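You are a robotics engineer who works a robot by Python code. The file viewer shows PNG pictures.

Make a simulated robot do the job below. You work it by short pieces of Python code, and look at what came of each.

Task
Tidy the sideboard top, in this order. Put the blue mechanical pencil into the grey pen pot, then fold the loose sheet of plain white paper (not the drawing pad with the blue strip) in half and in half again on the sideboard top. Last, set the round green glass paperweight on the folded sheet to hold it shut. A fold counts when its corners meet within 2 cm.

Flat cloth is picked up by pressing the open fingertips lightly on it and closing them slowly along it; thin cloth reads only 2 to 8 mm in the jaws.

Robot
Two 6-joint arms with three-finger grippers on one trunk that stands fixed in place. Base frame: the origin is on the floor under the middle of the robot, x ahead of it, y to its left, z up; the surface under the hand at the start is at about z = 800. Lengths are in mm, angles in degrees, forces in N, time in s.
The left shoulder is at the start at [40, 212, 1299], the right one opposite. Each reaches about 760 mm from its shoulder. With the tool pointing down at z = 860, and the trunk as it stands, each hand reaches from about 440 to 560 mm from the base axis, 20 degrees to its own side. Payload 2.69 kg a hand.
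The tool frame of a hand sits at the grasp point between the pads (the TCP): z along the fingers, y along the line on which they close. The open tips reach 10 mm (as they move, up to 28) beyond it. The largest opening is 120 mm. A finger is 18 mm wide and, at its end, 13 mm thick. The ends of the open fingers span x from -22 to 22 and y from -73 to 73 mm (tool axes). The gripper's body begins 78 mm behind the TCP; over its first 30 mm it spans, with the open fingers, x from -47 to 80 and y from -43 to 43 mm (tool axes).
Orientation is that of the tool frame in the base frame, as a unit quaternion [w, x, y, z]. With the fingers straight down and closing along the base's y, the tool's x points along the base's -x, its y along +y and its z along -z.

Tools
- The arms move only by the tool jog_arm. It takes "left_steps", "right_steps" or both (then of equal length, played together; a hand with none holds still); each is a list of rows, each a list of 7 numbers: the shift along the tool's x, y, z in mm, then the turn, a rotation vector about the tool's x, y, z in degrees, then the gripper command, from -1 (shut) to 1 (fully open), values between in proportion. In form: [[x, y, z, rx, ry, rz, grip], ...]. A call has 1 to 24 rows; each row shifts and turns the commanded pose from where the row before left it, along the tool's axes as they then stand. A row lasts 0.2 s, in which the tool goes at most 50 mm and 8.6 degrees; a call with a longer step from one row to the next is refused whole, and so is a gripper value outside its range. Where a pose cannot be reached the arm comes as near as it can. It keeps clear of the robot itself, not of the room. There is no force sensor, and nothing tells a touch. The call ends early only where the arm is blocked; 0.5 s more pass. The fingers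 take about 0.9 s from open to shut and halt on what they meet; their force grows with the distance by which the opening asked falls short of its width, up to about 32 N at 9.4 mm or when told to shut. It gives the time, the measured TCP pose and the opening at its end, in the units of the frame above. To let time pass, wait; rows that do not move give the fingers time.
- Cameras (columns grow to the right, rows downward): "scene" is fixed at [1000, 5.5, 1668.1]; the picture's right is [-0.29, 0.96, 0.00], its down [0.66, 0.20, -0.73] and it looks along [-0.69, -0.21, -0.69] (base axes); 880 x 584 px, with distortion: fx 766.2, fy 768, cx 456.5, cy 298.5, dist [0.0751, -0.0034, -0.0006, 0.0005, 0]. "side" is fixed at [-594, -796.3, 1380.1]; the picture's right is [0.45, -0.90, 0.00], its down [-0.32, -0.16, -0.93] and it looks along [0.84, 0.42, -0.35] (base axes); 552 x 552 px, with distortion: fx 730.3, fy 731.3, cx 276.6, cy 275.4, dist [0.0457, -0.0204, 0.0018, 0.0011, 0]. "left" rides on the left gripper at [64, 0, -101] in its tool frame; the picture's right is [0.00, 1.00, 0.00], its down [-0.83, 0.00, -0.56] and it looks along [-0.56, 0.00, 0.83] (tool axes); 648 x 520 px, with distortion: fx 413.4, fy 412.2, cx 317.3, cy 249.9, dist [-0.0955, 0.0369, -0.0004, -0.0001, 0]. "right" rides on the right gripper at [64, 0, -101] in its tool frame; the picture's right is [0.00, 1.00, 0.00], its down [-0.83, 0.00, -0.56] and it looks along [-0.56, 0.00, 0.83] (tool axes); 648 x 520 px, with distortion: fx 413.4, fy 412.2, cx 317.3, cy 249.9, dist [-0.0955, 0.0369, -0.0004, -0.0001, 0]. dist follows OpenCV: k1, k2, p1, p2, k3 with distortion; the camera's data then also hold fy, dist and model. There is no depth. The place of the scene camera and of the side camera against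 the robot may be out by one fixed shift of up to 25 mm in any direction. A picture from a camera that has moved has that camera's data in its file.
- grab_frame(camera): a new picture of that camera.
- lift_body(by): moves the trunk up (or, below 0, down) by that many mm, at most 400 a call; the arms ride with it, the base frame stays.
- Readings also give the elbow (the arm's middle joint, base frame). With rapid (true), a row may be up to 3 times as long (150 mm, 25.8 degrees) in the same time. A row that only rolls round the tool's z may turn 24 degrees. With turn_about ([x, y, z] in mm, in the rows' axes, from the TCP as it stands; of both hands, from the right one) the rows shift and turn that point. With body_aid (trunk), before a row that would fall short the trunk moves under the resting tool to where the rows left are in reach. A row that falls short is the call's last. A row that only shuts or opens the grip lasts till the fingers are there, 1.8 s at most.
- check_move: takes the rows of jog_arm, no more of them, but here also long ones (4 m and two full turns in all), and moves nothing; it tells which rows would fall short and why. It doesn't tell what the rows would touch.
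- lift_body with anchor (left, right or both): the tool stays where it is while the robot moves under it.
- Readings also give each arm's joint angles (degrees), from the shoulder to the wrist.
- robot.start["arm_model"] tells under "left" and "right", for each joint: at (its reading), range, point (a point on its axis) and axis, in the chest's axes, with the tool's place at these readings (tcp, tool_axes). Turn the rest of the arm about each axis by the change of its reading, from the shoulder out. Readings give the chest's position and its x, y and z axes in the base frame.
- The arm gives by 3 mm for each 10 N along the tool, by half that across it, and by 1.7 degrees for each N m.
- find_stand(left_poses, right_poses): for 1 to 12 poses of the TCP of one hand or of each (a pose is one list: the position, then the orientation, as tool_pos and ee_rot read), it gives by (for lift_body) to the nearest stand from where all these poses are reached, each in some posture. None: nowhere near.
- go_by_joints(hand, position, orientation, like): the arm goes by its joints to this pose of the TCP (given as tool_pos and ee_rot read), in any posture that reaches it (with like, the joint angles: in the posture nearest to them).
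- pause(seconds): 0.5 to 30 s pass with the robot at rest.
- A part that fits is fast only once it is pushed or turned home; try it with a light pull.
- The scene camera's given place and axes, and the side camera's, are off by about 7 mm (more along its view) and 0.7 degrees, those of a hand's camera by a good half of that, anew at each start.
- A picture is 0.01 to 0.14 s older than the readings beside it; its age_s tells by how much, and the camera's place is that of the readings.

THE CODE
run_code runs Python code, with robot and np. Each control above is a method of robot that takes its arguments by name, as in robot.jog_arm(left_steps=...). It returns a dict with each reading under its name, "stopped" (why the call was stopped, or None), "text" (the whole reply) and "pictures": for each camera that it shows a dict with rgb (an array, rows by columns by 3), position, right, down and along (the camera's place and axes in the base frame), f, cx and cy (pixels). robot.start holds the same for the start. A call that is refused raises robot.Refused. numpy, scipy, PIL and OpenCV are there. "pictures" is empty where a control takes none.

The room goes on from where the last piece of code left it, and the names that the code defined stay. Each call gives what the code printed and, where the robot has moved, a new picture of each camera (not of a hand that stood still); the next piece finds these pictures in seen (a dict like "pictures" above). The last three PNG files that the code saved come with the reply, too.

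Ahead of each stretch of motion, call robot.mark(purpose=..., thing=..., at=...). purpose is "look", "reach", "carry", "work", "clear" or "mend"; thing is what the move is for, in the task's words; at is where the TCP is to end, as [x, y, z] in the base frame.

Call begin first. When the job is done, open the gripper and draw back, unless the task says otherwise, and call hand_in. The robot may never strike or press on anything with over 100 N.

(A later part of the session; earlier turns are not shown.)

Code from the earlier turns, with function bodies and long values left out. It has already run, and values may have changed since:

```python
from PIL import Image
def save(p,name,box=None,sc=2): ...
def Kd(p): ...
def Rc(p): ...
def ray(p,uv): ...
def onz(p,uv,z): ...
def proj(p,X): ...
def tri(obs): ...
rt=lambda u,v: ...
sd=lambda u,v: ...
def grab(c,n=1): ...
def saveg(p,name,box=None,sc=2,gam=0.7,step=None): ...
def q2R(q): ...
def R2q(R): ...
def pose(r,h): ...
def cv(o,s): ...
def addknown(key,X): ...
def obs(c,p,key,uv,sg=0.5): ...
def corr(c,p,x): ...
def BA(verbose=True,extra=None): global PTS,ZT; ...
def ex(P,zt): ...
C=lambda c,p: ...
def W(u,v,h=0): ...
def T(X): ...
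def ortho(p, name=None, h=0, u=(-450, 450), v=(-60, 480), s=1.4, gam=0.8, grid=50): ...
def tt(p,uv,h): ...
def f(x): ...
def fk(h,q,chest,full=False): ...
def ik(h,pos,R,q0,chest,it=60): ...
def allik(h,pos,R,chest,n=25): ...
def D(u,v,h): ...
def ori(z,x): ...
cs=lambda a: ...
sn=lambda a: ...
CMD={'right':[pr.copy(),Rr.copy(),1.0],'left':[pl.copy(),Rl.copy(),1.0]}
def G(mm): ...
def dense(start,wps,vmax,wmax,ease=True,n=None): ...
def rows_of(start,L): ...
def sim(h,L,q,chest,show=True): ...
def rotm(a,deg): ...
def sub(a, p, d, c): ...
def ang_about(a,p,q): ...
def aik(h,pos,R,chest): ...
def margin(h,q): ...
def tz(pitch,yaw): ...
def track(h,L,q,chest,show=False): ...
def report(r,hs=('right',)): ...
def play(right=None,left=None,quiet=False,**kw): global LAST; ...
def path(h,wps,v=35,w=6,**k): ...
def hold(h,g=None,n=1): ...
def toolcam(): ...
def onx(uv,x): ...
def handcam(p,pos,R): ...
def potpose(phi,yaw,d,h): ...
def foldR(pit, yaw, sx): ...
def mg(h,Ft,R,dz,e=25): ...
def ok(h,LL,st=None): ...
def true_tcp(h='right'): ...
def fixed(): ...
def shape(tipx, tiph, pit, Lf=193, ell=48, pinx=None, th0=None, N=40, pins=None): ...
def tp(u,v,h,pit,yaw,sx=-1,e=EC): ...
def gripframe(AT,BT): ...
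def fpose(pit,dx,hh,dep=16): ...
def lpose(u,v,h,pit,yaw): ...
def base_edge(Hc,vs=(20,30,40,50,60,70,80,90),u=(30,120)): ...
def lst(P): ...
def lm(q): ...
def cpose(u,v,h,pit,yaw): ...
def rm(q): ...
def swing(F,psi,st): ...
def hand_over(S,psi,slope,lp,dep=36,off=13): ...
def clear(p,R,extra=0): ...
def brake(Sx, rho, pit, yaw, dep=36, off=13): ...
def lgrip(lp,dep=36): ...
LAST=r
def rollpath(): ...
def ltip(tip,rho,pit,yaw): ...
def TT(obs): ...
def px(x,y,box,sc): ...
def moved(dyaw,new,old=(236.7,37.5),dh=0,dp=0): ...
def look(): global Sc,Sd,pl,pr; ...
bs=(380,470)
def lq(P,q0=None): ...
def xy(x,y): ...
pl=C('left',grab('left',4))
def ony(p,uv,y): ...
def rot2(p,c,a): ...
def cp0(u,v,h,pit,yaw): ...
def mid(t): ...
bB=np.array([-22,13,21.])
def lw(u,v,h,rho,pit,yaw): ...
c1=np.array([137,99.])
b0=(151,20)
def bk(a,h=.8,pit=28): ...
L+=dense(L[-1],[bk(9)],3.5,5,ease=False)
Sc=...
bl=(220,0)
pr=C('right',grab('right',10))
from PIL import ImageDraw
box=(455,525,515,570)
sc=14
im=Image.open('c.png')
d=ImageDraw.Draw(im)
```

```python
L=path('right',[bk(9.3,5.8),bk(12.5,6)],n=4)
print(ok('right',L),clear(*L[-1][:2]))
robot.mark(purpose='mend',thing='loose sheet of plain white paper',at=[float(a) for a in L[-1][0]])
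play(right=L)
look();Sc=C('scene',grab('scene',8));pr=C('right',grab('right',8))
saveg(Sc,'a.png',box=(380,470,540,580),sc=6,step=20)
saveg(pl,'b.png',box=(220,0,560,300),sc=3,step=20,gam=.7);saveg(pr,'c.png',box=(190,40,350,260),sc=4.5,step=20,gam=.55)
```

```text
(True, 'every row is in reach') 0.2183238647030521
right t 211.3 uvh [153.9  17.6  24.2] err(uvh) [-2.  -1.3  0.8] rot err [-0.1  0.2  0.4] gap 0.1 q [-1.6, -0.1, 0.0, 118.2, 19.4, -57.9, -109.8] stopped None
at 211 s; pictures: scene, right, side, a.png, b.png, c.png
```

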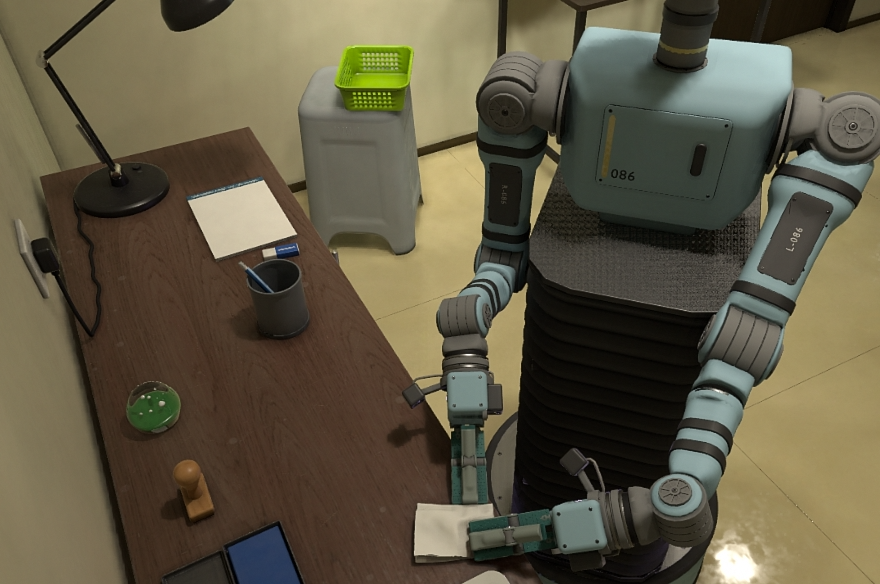

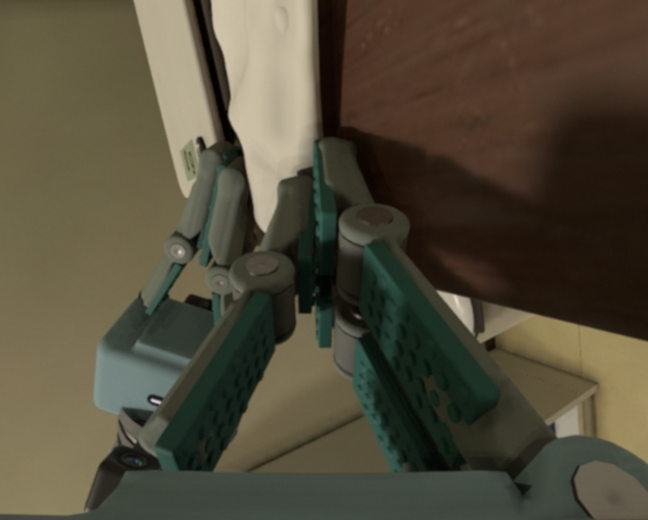

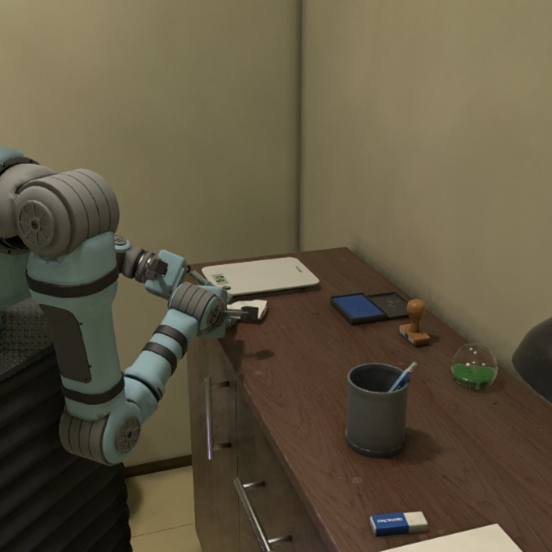

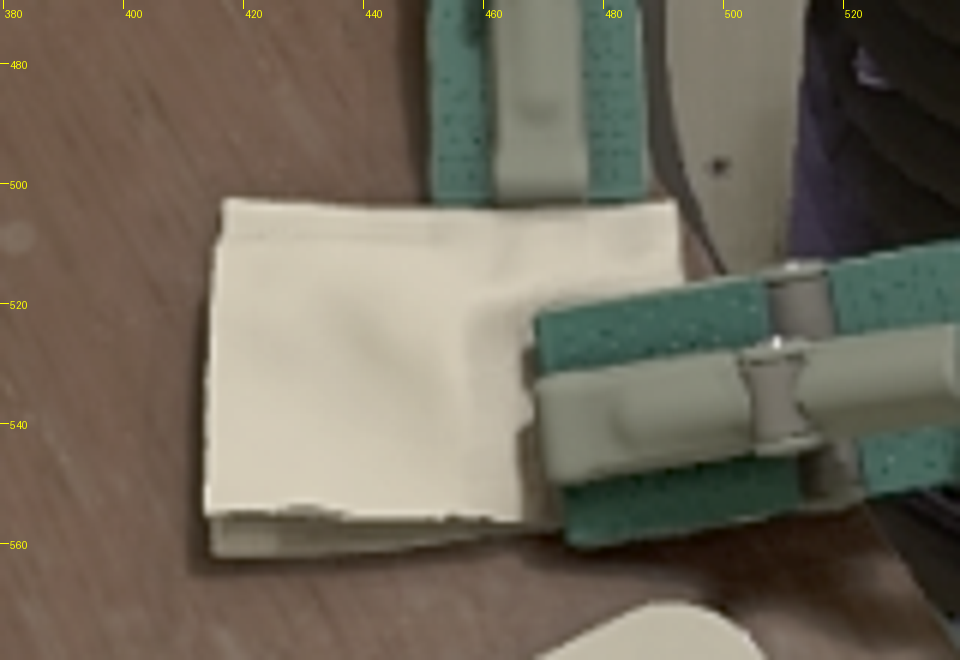

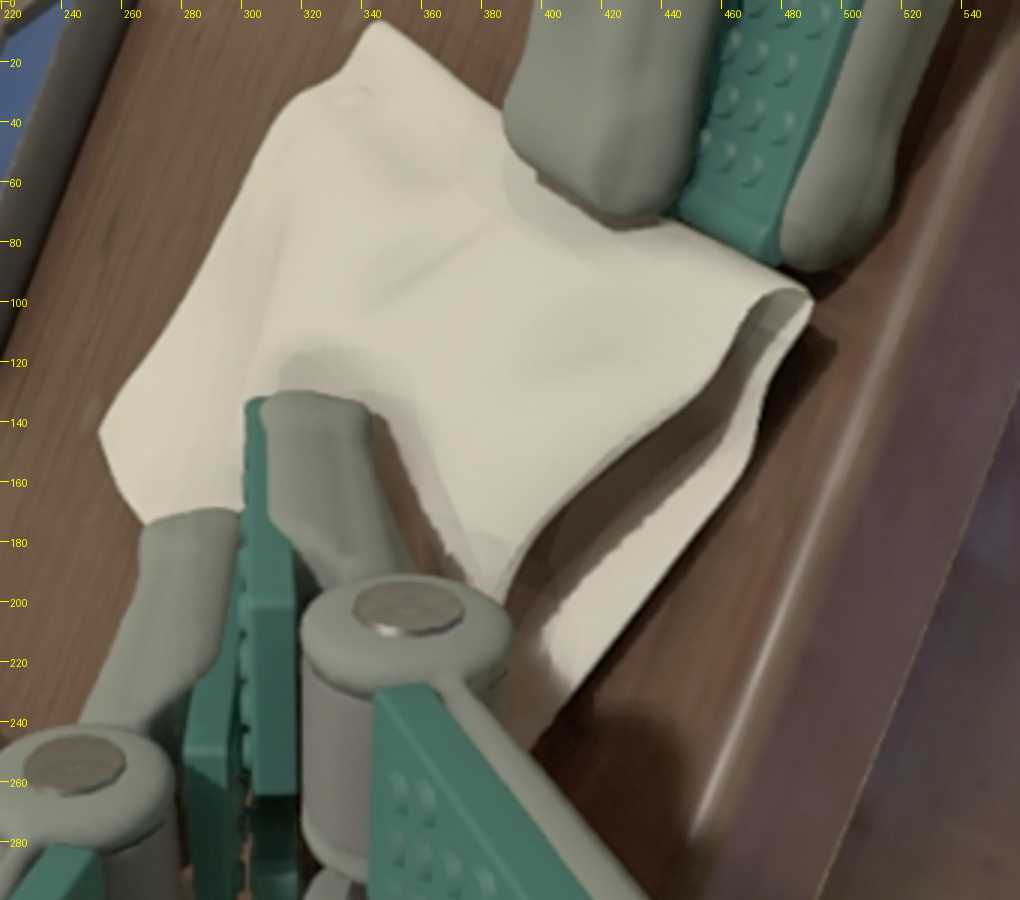

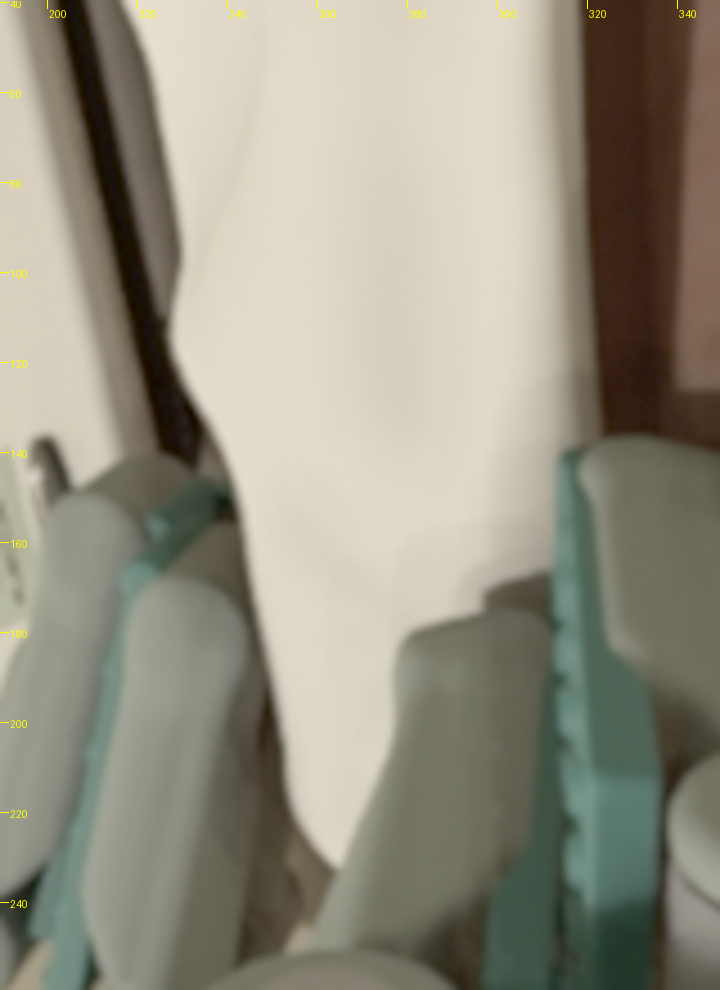

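```python
for q in [(212,558),(380,552),(480,535),(555,531)]: print(tt(Sc,px(*q,bs,6),3))
print('flap',[tt(Sc,px(520,521,bs,6),h) for h in (6,10,14)])
print('base spine',[tt(pl,px(*q,bl,3),2) for q in [(530,750),(745,470),(813,305)]])
print('crease spine',TT([(Sc,px(676,200,bs,6)),(pl,px(810,293,bl,3))]))
p_,R_=pose(LAST,'left');print('B corner',T(p_+R_@bB))
saveg(Sc,'a.png',box=(440,540,490,570),sc=18,step=10,gam=.5)
```

```text
[208.6 122.1   3. ]
[223.4  91.9   3. ]
[229.6  72.6   3. ]
[235.9  58.9   3. ]
flap [array([232.2,  64.9,   6. ]), array([234.1,  65.9,  10. ]), array([236.1,  66.9,  14. ])]
base spine [array([231. ,  22.6,   2. ]), array([199.2,   9.6,   2. ]), array([182.4,   9.1,   2. ])]
crease spine (array([186.1,   2.5,  10.5]), [0.1, 0.1])
B corner [238.9  48.7   2.5]
at 211 s; pictures: a.png
```

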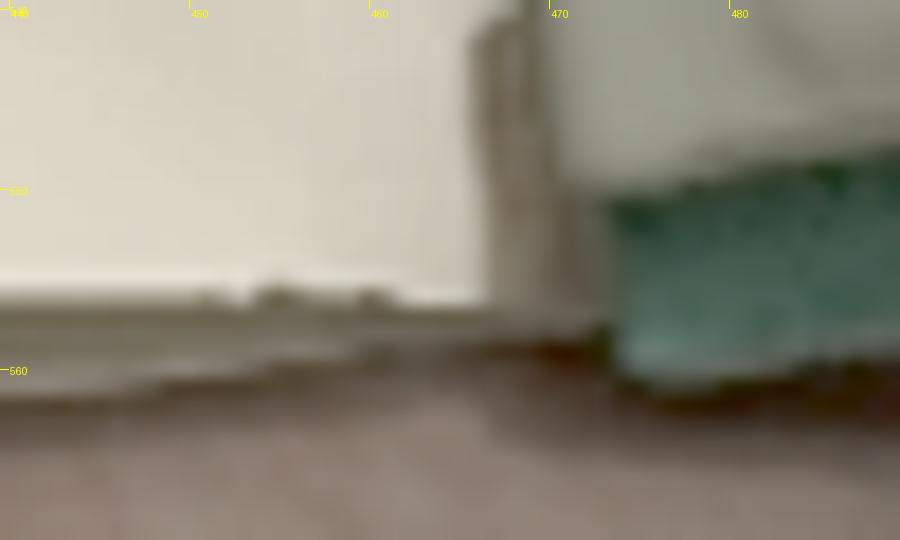

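```python
Ll=[(*lw(239,48.5,h,r_,19,-30),-1) for r_,h in [(29,.7),(22,1),(15,1.3),(9,1.8),(4,2.2),(0,2.5),(0,2.5)]]
Lr=hold('right',n=3)+[(*bk(a,h),-1) for a,h in [(11,6.6),(9,7.5),(7,9),(6,11)]]
print(ok('left',Ll),ok('right',Lr))
robot.mark(purpose='mend',thing='loose sheet of plain white paper',at=[float(a) for a in Ll[-1][0]])
play(left=Ll,right=Lr)
look();Sc=C('scene',grab('scene',8));pr=C('right',grab('right',8))
saveg(Sc,'a.png',box=(380,470,540,580),sc=6,step=20)
saveg(pl,'b.png',box=(200,0,460,260),sc=3.6,step=20,gam=.7);saveg(pr,'c.png',box=(190,0,370,260),sc=4,step=20,gam=.55)
```

```text
(True, 'every row is in reach') (True, 'every row is in reach')
right t 213.6 uvh [145.7  17.2  29.1] err(uvh) [-1.2  0.   0.7] rot err [-0.2  0.3  0. ] gap 0.1 q [-1.3, 6.1, 0.0, 118.8, 28.1, -59.0, -111.6] stopped None
left t 213.6 uvh [227.9  24.7  21.9] err(uvh) [0.1 0.7 0.2] rot err [-0.3 -0.3  0.6] gap 0.0 q [38.0, -13.8, 0.0, 47.8, 60.2, -65.5, 4.9] stopped None
at 214 s; pictures: scene, right, left, side, a.png, b.png, c.png
```

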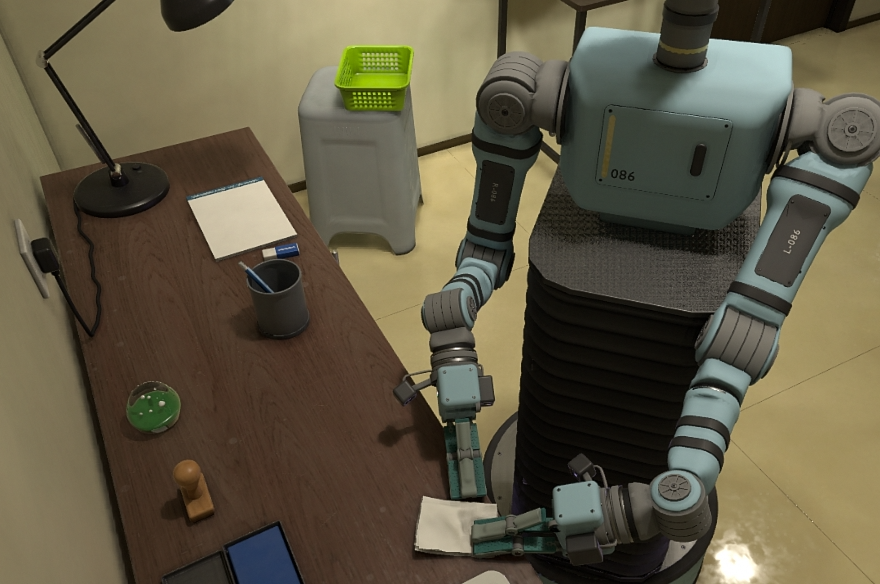

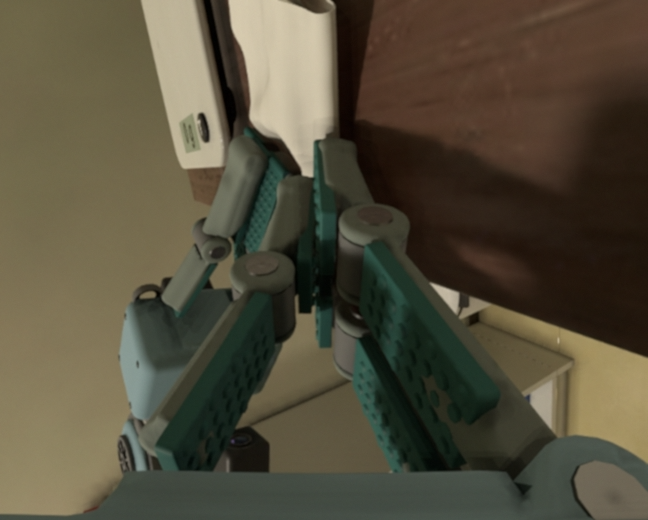

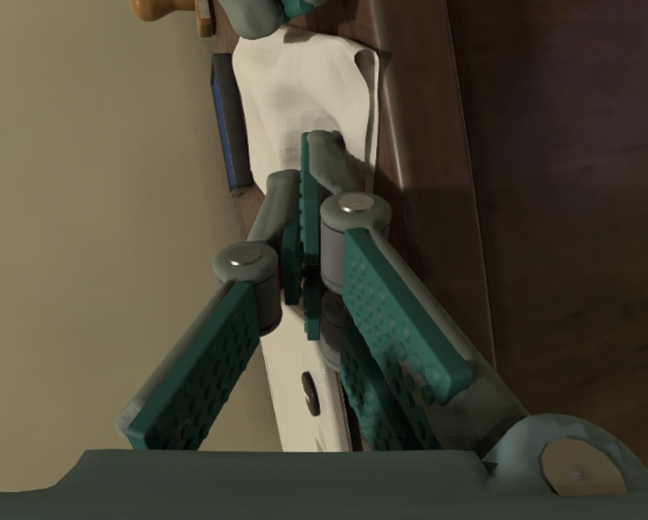

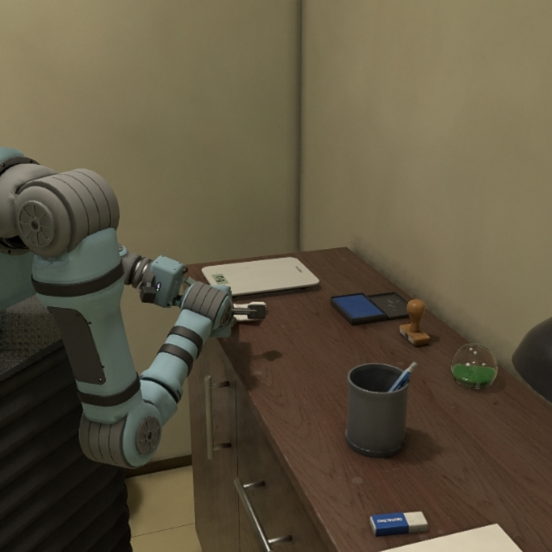

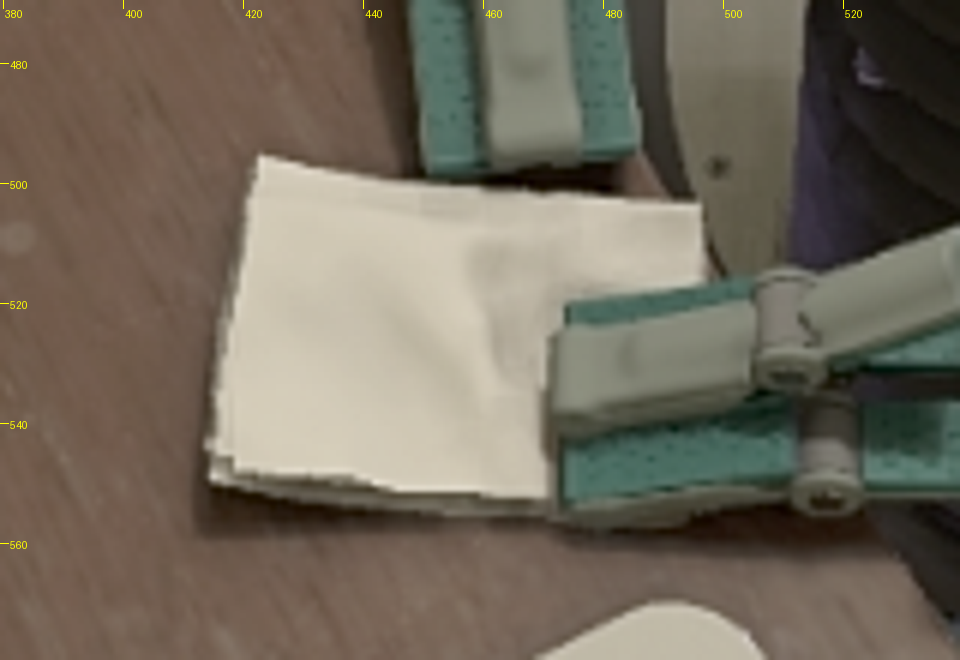

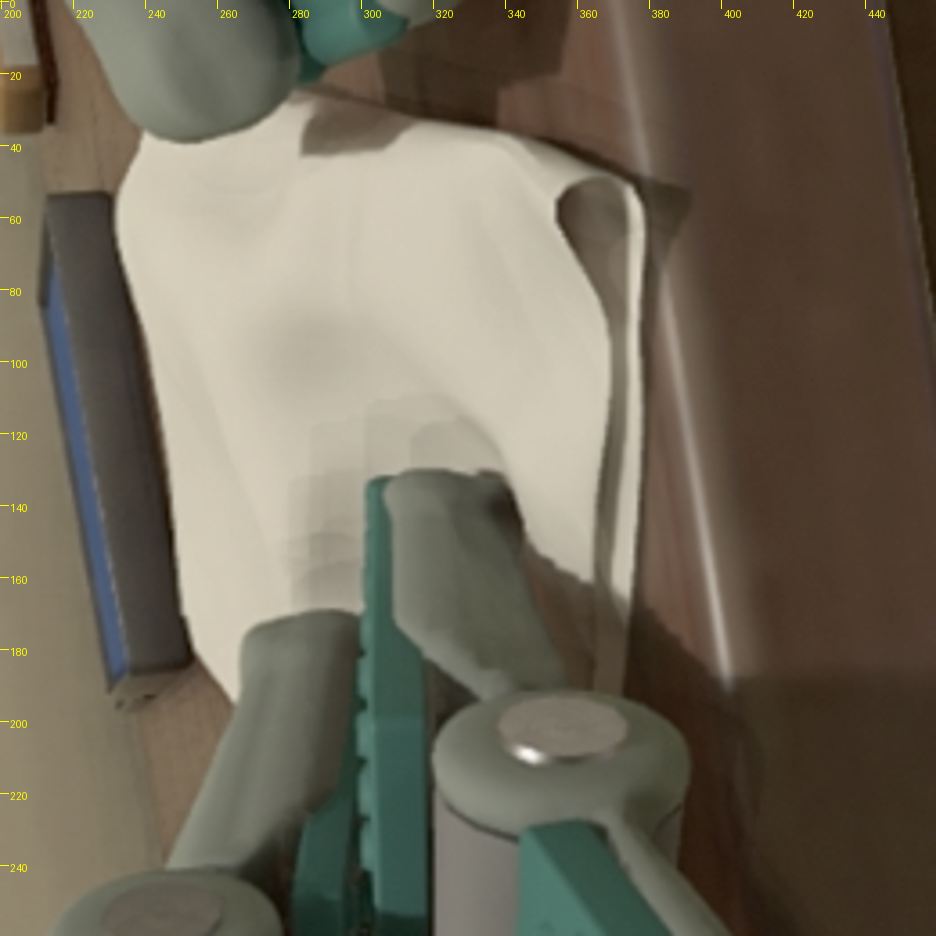

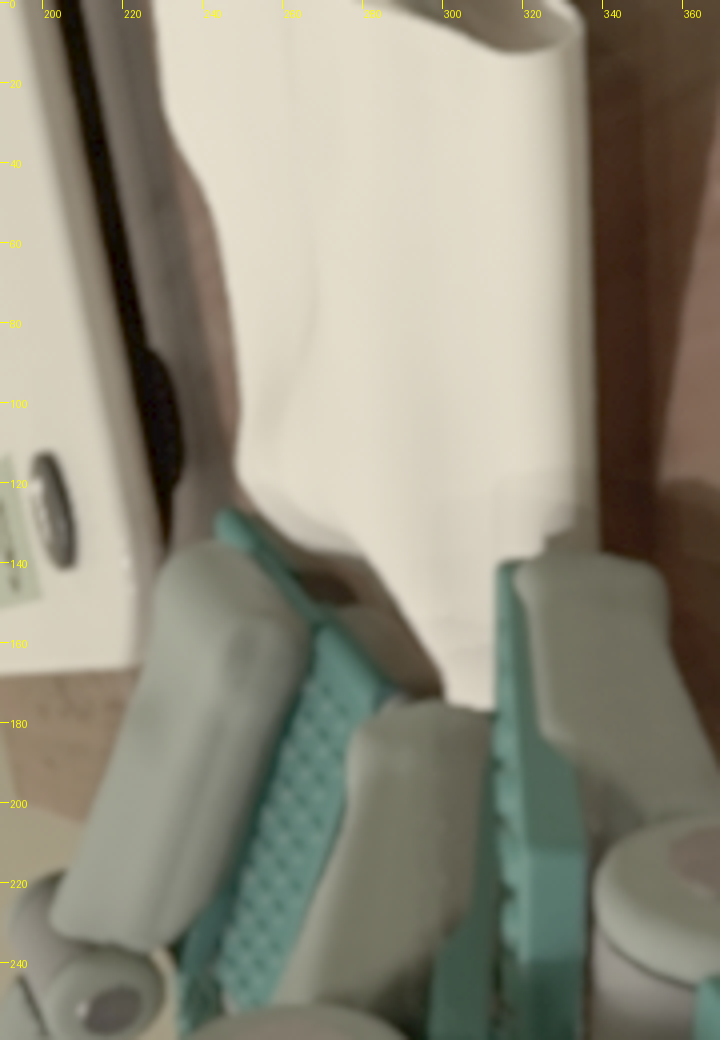

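```python
bl2=(200,0)
print('crease spine',TT([(Sc,px(700,205,bs,6)),(pl,px(605,175,bl2,3.6))]))
print('crease open',TT([(Sc,px(258,155,bs,6)),(pr,px(580,25,(190,0),4))]),[tt(Sc,px(258,155,bs,6),h) for h in (8,14)])
print('open corners',[tt(Sc,px(*q,bs,6),10) for q in [(219,457),(234,472),(209,479)]])
ortho(Sc,'a.png',h=7,u=(100,290),v=(-20,160),s=5,grid=20,gam=.9)
c_=lpose(220,37.5,2.5,19,-30);print(T(c_[0]),T(CMD['left'][0]))
for t in [(212,51,-30),(210,50,-30),(206,50,-31),(208,52,-29)]:
    P=lpose(t[0],t[1],2.5,19,t[2]);print(t,lq(P),ok('left',path('left',[P],n=4))[0])
```

```text
crease spine (array([186.3,  -3.2,   5.6]), [0.6, 0.6])
crease open (array([137.6,  76.6,  15.1]), [0.4, 0.4]) [array([133.2,  75.1,   8. ]), array([136.8,  76.6,  14. ])]
open corners [array([193.4, 113. ,  10. ]), array([197.7, 111.7,  10. ]), array([196.7, 116.8,  10. ])]
[227.8  24.   21.6] [227.8  24.   21.6]
(212, 51, -30) [ 40.5 -15.1   0.   42.9  60.  -63.7   3.4] True
(210, 50, -30) [ 39.8 -15.3   0.   44.2  59.4 -63.9   3.9] True
(206, 50, -31) [ 40.3 -15.5   0.   43.2  59.7 -64.5   3.2] True
(208, 52, -29) [ 38.7 -16.    0.   45.9  58.4 -63.1   5.1] True
at 214 s; pictures: scene, side, a.png
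```

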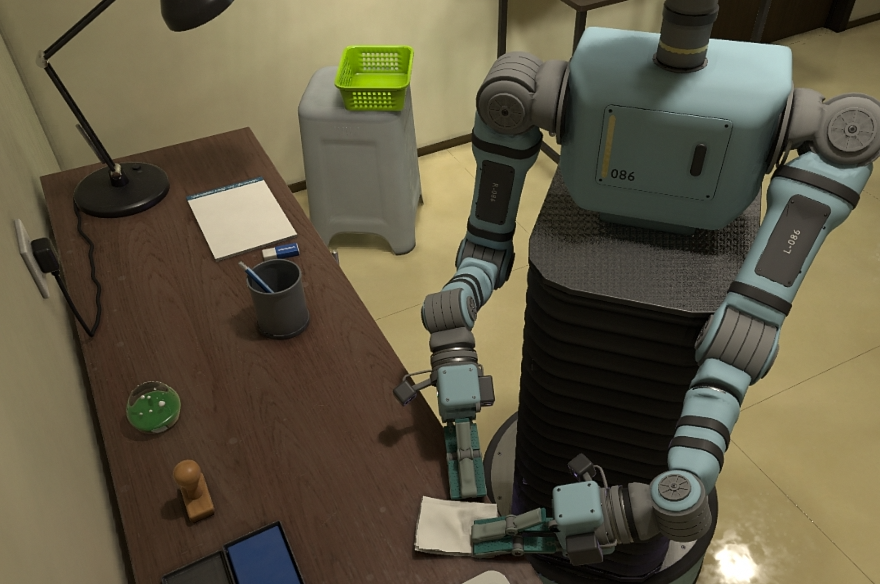

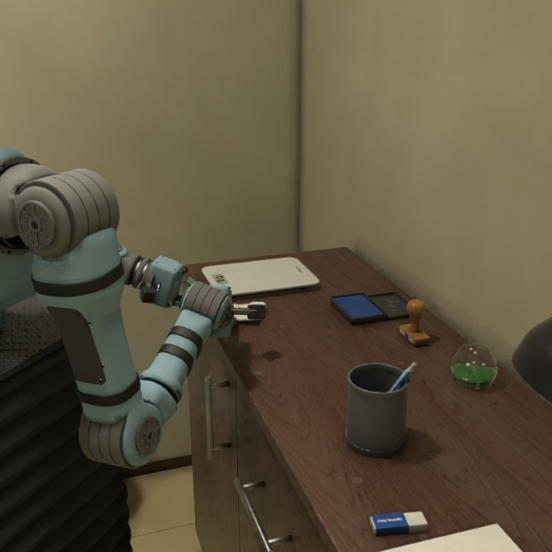

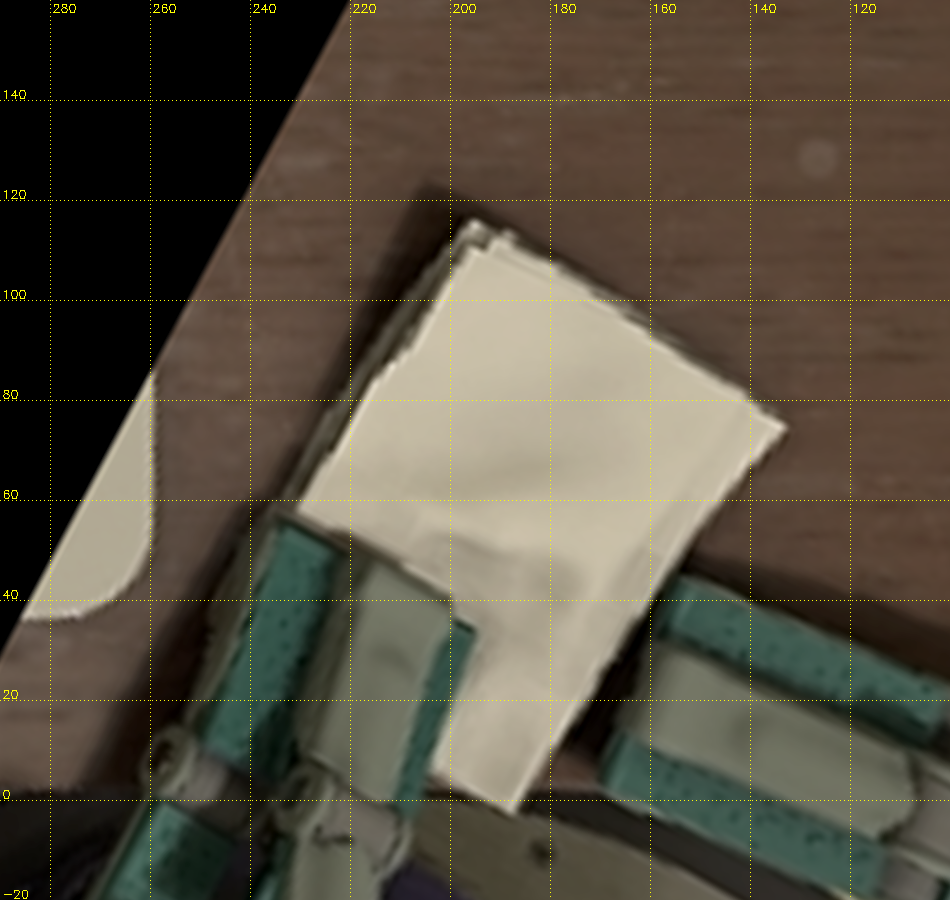

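```python
PL=lpose(211.5,53.5,2.2,19,-30)
Ll=hold('left',n=1)+path('left',[PL],n=6)
Lr=path('right',[cp0(157,23,22,30,65),cp0(168,31,25,32,59)],n=7)
print(ok('left',Ll),ok('right',Lr),lq(PL))
robot.mark(purpose='work',thing='loose sheet of plain white paper',at=[float(a) for a in PL[0]])
play(left=Ll,right=Lr)
look();Sc=C('scene',grab('scene',8));pr=C('right',grab('right',8))
saveg(Sc,'a.png',box=(380,470,540,580),sc=6,step=20)
saveg(pl,'b.png',box=(200,0,460,260),sc=3.6,step=20,gam=.7);saveg(pr,'c.png',box=(210,0,450,300),sc=3.3,step=20,gam=.55)
```

```text
(True, 'every row is in reach') (True, 'every row is in reach') [ 41.3 -15.3   0.   41.4  60.3 -63.    2.7]
right t 215.3 uvh [157.3  23.4  44.4] err(uvh) [-0.3 -1.4  1.1] rot err [-0.2  0.2  0.4] gap 0.1 q [2.8, -4.1, 0.0, 121.3, 10.3, -68.1, -105.0] stopped None
left t 215.3 uvh [221.2  38.2  21.9] err(uvh) [ 1.9 -1.8  0.5] rot err [-0.5 -0.2  0.5] gap 0.0 q [41.0, -15.3, 0.0, 41.6, 60.8, -62.6, 2.5] stopped None
at 215 s; pictures: scene, right, left, side, a.png, b.png, c.png
```

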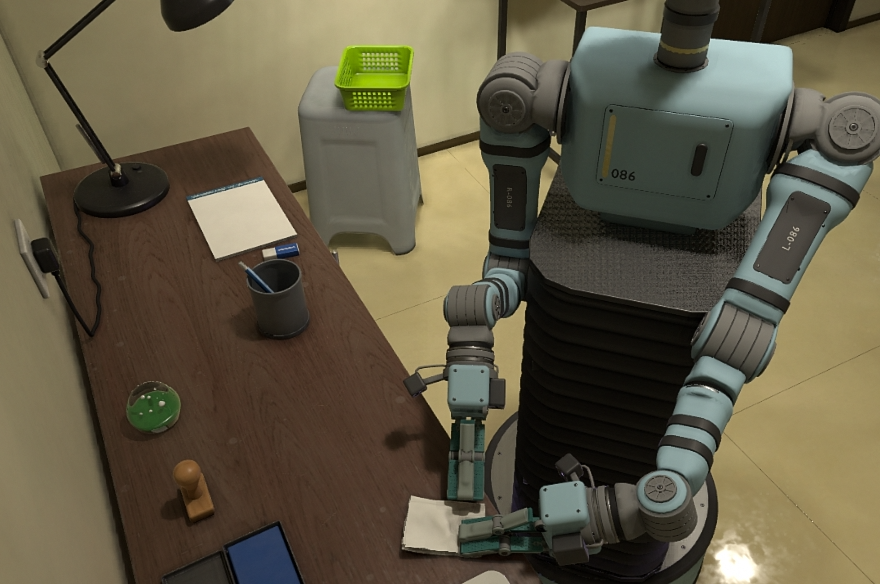

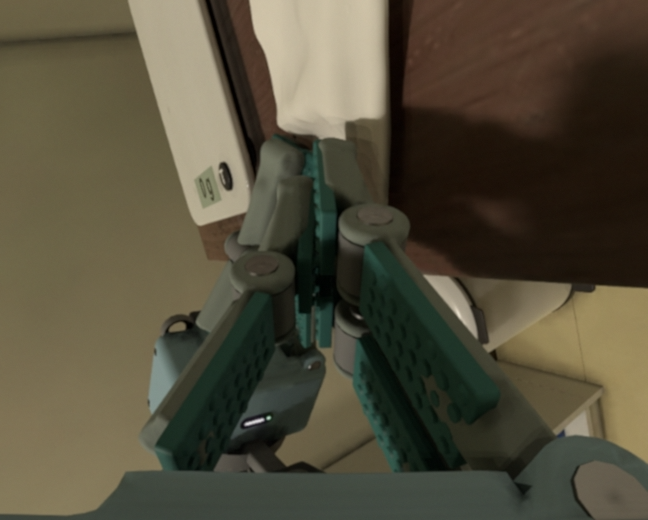

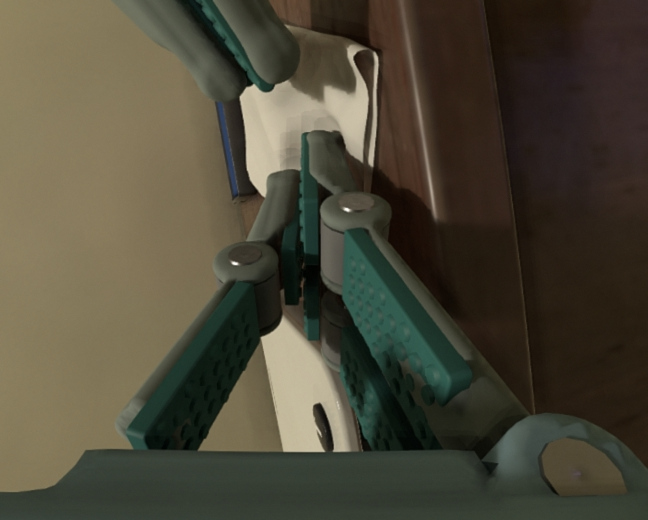

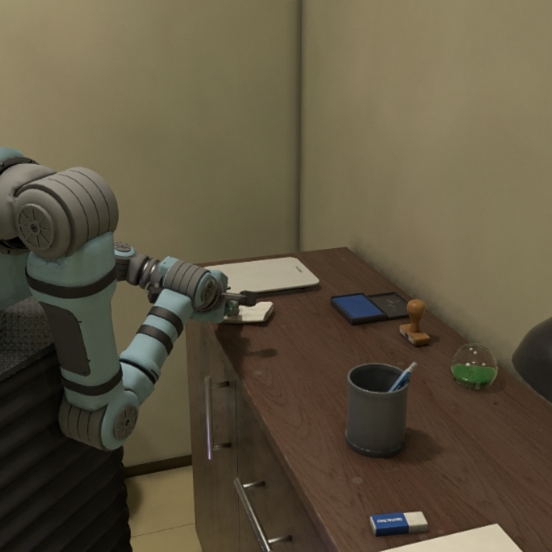

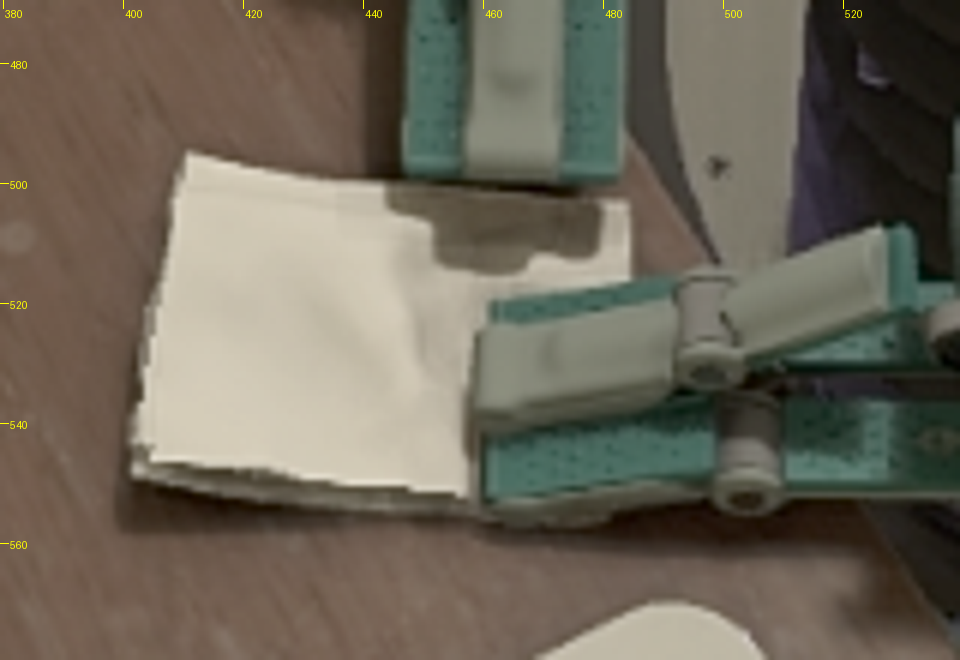

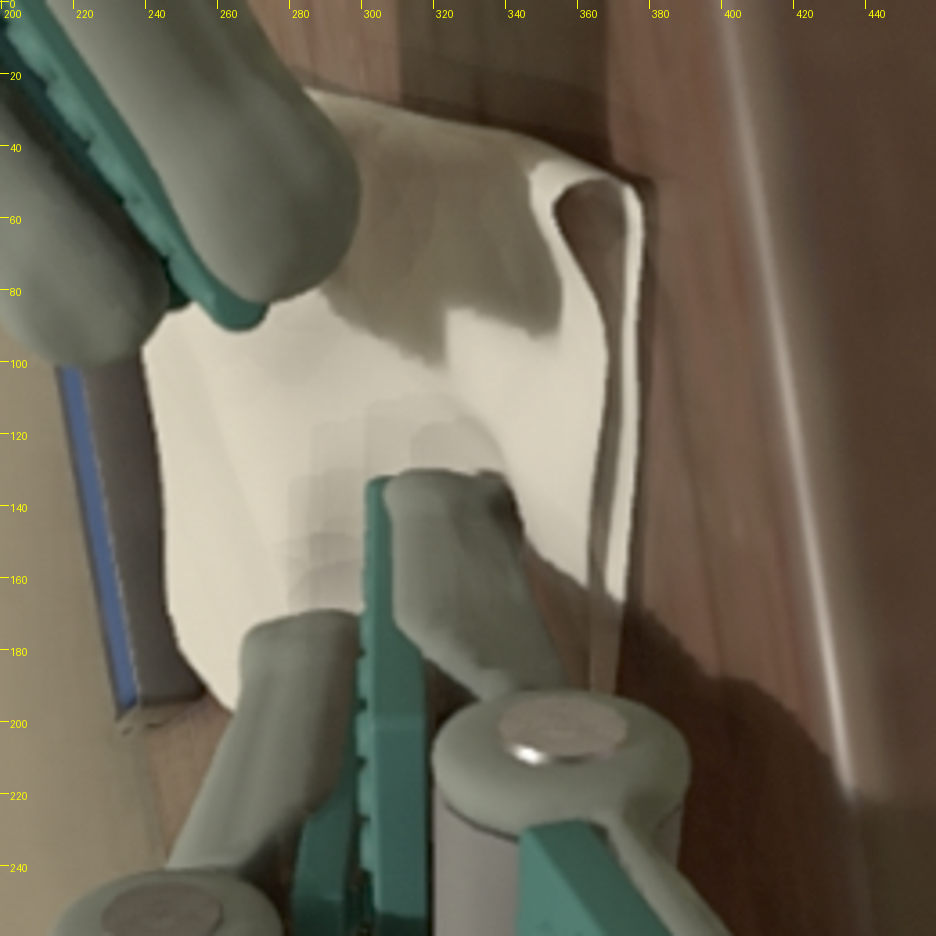

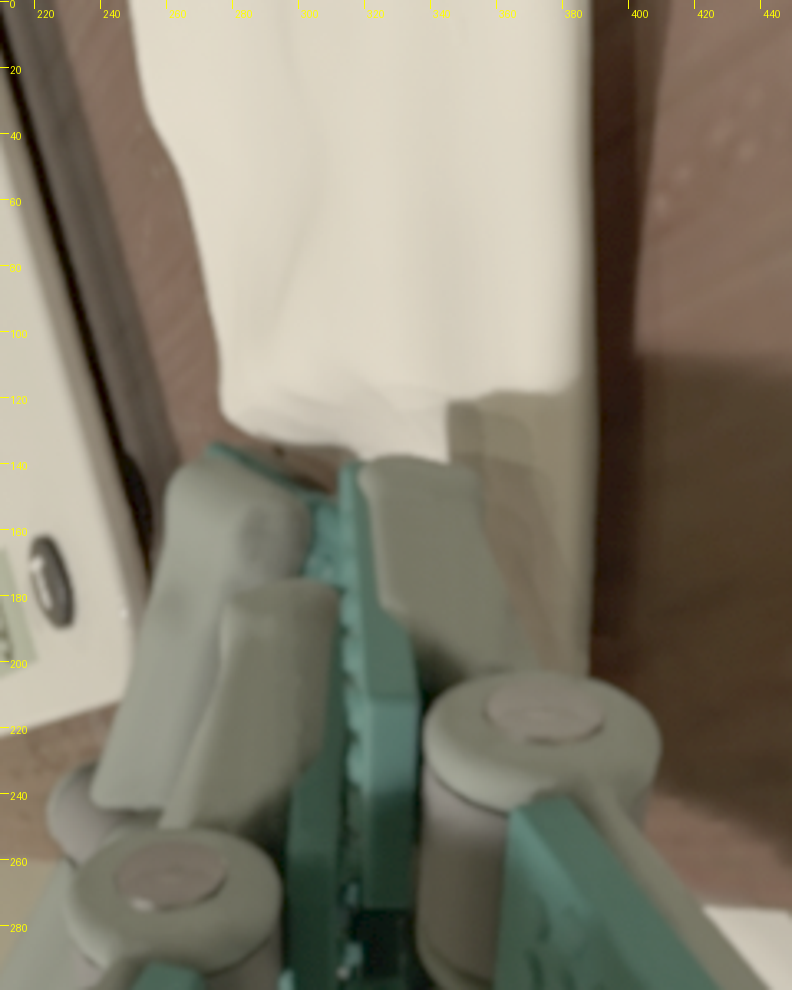

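```python
print('crease spine',TT([(Sc,px(628,201,bs,6)),(pl,px(605,177,bl2,3.6))]))
L=path('right',[cp0(173.5,30.5,18,33,59),cp0(172,29.6,8,33,59)],n=5)
print(ok('right',L),clear(*L[-1][:2]))
robot.mark(purpose='work',thing='loose sheet of plain white paper',at=[float(a) for a in L[-1][0]])
play(right=L)
look();Sc=C('scene',grab('scene',8));pr=C('right',grab('right',8))
saveg(Sc,'a.png',box=(380,470,540,580),sc=6,step=20)
saveg(pl,'b.png',box=(200,0,460,260),sc=3.6,step=20,gam=.7);saveg(pr,'c.png',box=(170,0,450,300),sc=3.3,step=20,gam=.55)
```

```text
crease spine (array([179.2,  10.1,   5.7]), [0.2, 0.2])
(True, 'every row is in reach') 2.2046311793585573
right t 216.6 uvh [162.4  24.   30. ] err(uvh) [0.6 0.5 3.5] rot err [-0.1 -0.5  0.2] gap 0.1 q [2.4, -5.0, 0.0, 118.4, 9.9, -65.2, -106.1] stopped None
at 217 s; pictures: scene, right, side, a.png, b.png, c.png
```

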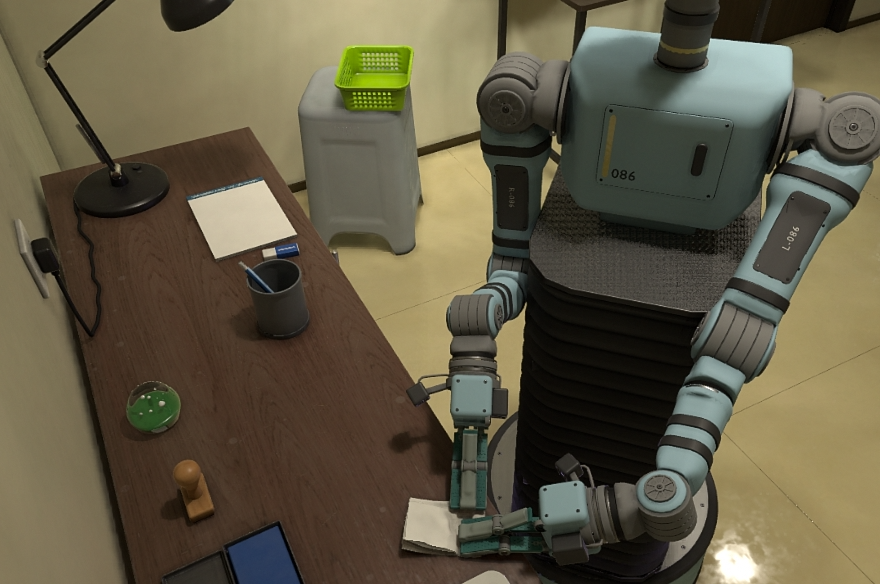

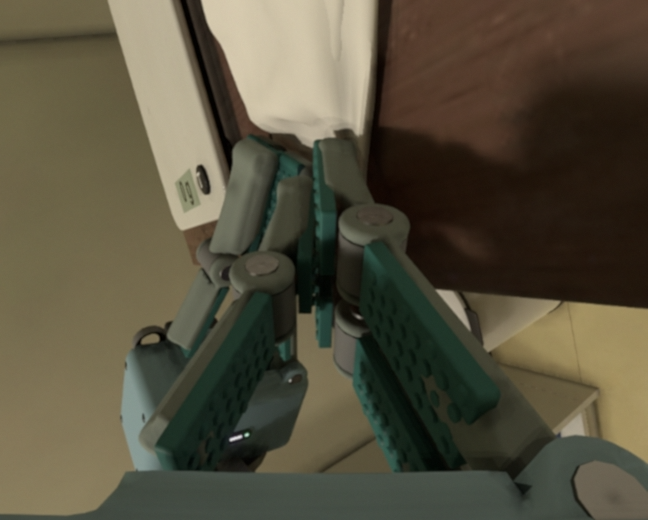

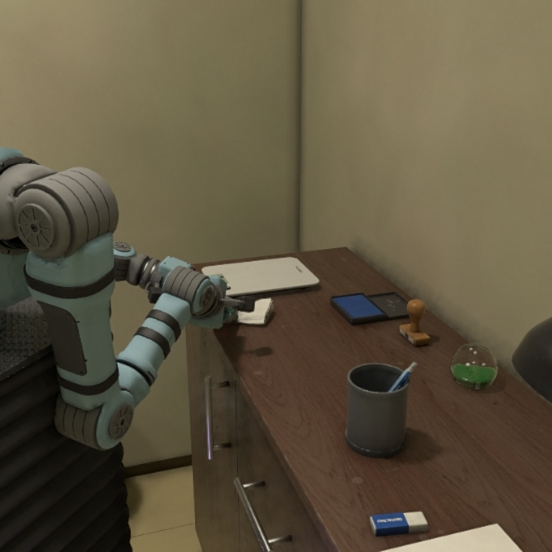

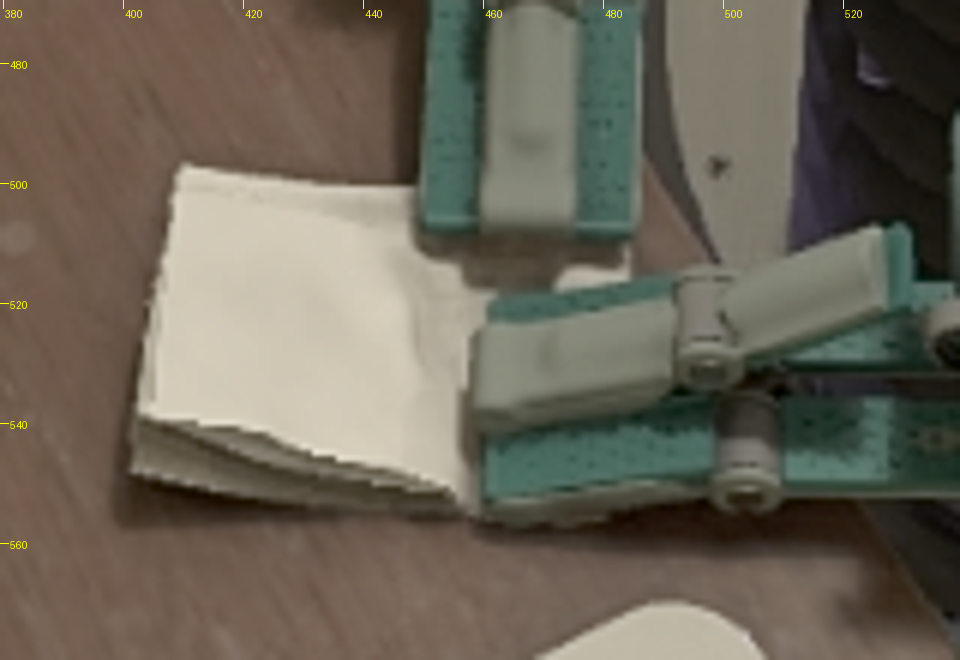

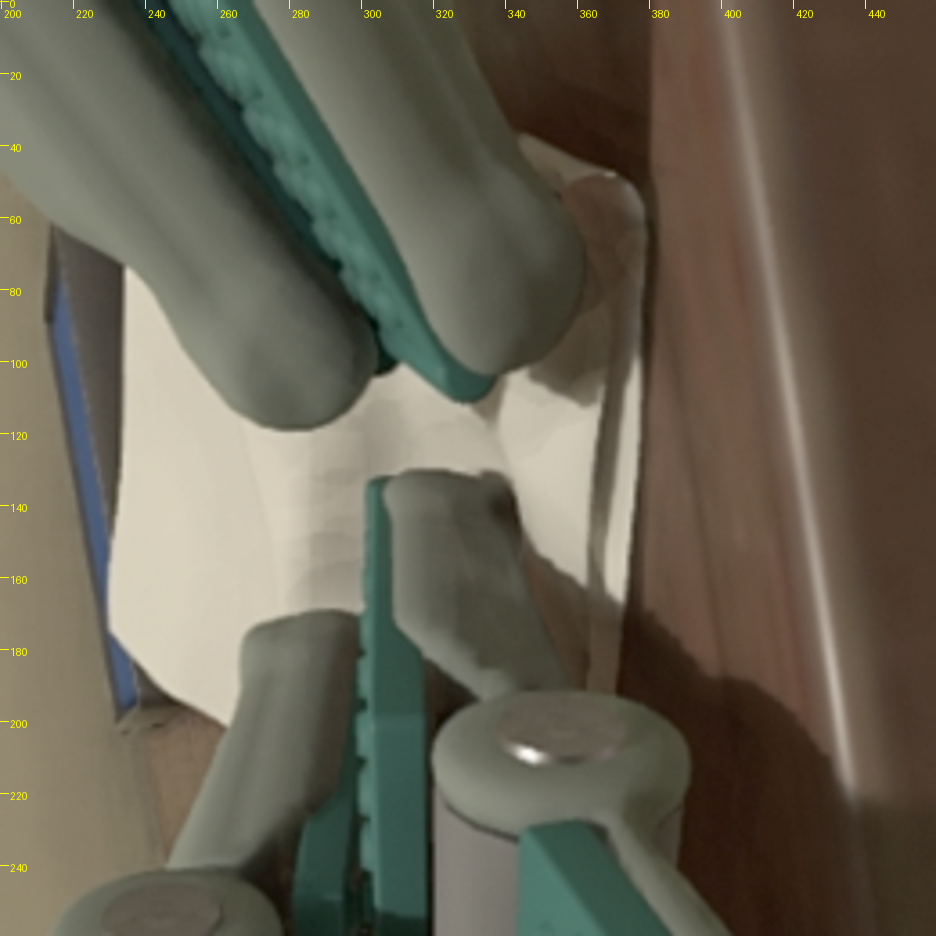

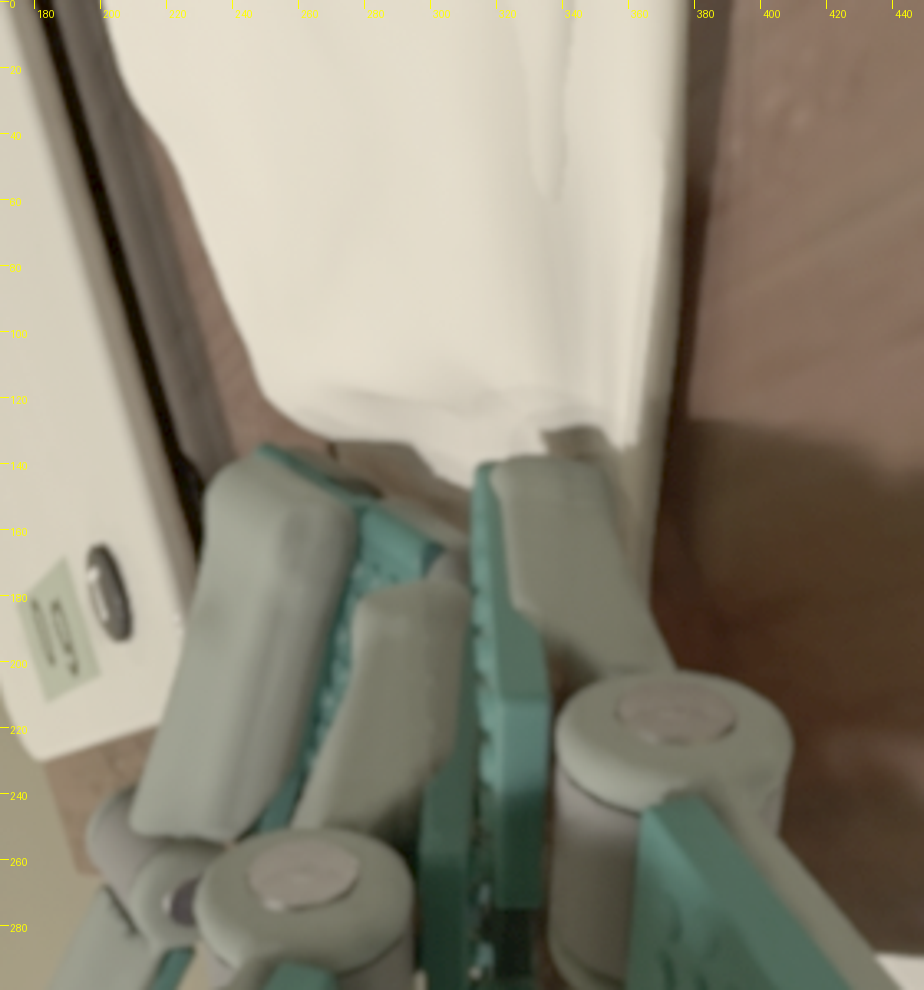

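```python
Yv=np.array([-.515,.857]);Fv=np.array([.857,.515]);k0=np.array([179.2,10.1])
y0=k0@Yv;x0=k0@Fv
for nm,q,yy in [('tip bottom',(585,265),-2),('tip centre',(505,270),-2),('tip front',(470,402),-2),('crease',(625,175),0),('loop top',(565,195),0),('base',(648,230),0)]:
    print(nm,ony(pl,px(*q,bl2,3.6),y0+yy)-[x0,0])
print('open end',tt(Sc,px(181,163,bs,6),12),np.array(tt(Sc,px(181,163,bs,6),12)[:2])@Fv-x0, np.array(tt(Sc,px(400,186,bs,6),8)[:2])@Fv-x0)
print([np.round(np.array(tt(pr,px(*q,(170,0),3.3),5)[:2])@np.array([Fv,Yv]).T-[x0,y0],1) for q in [(688,20),(672,350),(652,590)]])
```

```text
tip bottom [4.7 7.6]
tip centre [ 4.7 13. ]
tip front [12.8 15.2]
crease [-0.2  4.2]
loop top [0.8 8.3]
base [3.2 2.3]
open end [129.6  91.4  12. ] -0.5890725147434068 0.12589252109845006
[array([-2.5, 78.1]), array([-3.6, 53. ]), array([-3.5, 30.7])]
at 217 s; pictures: none, as the robot has not moved
```

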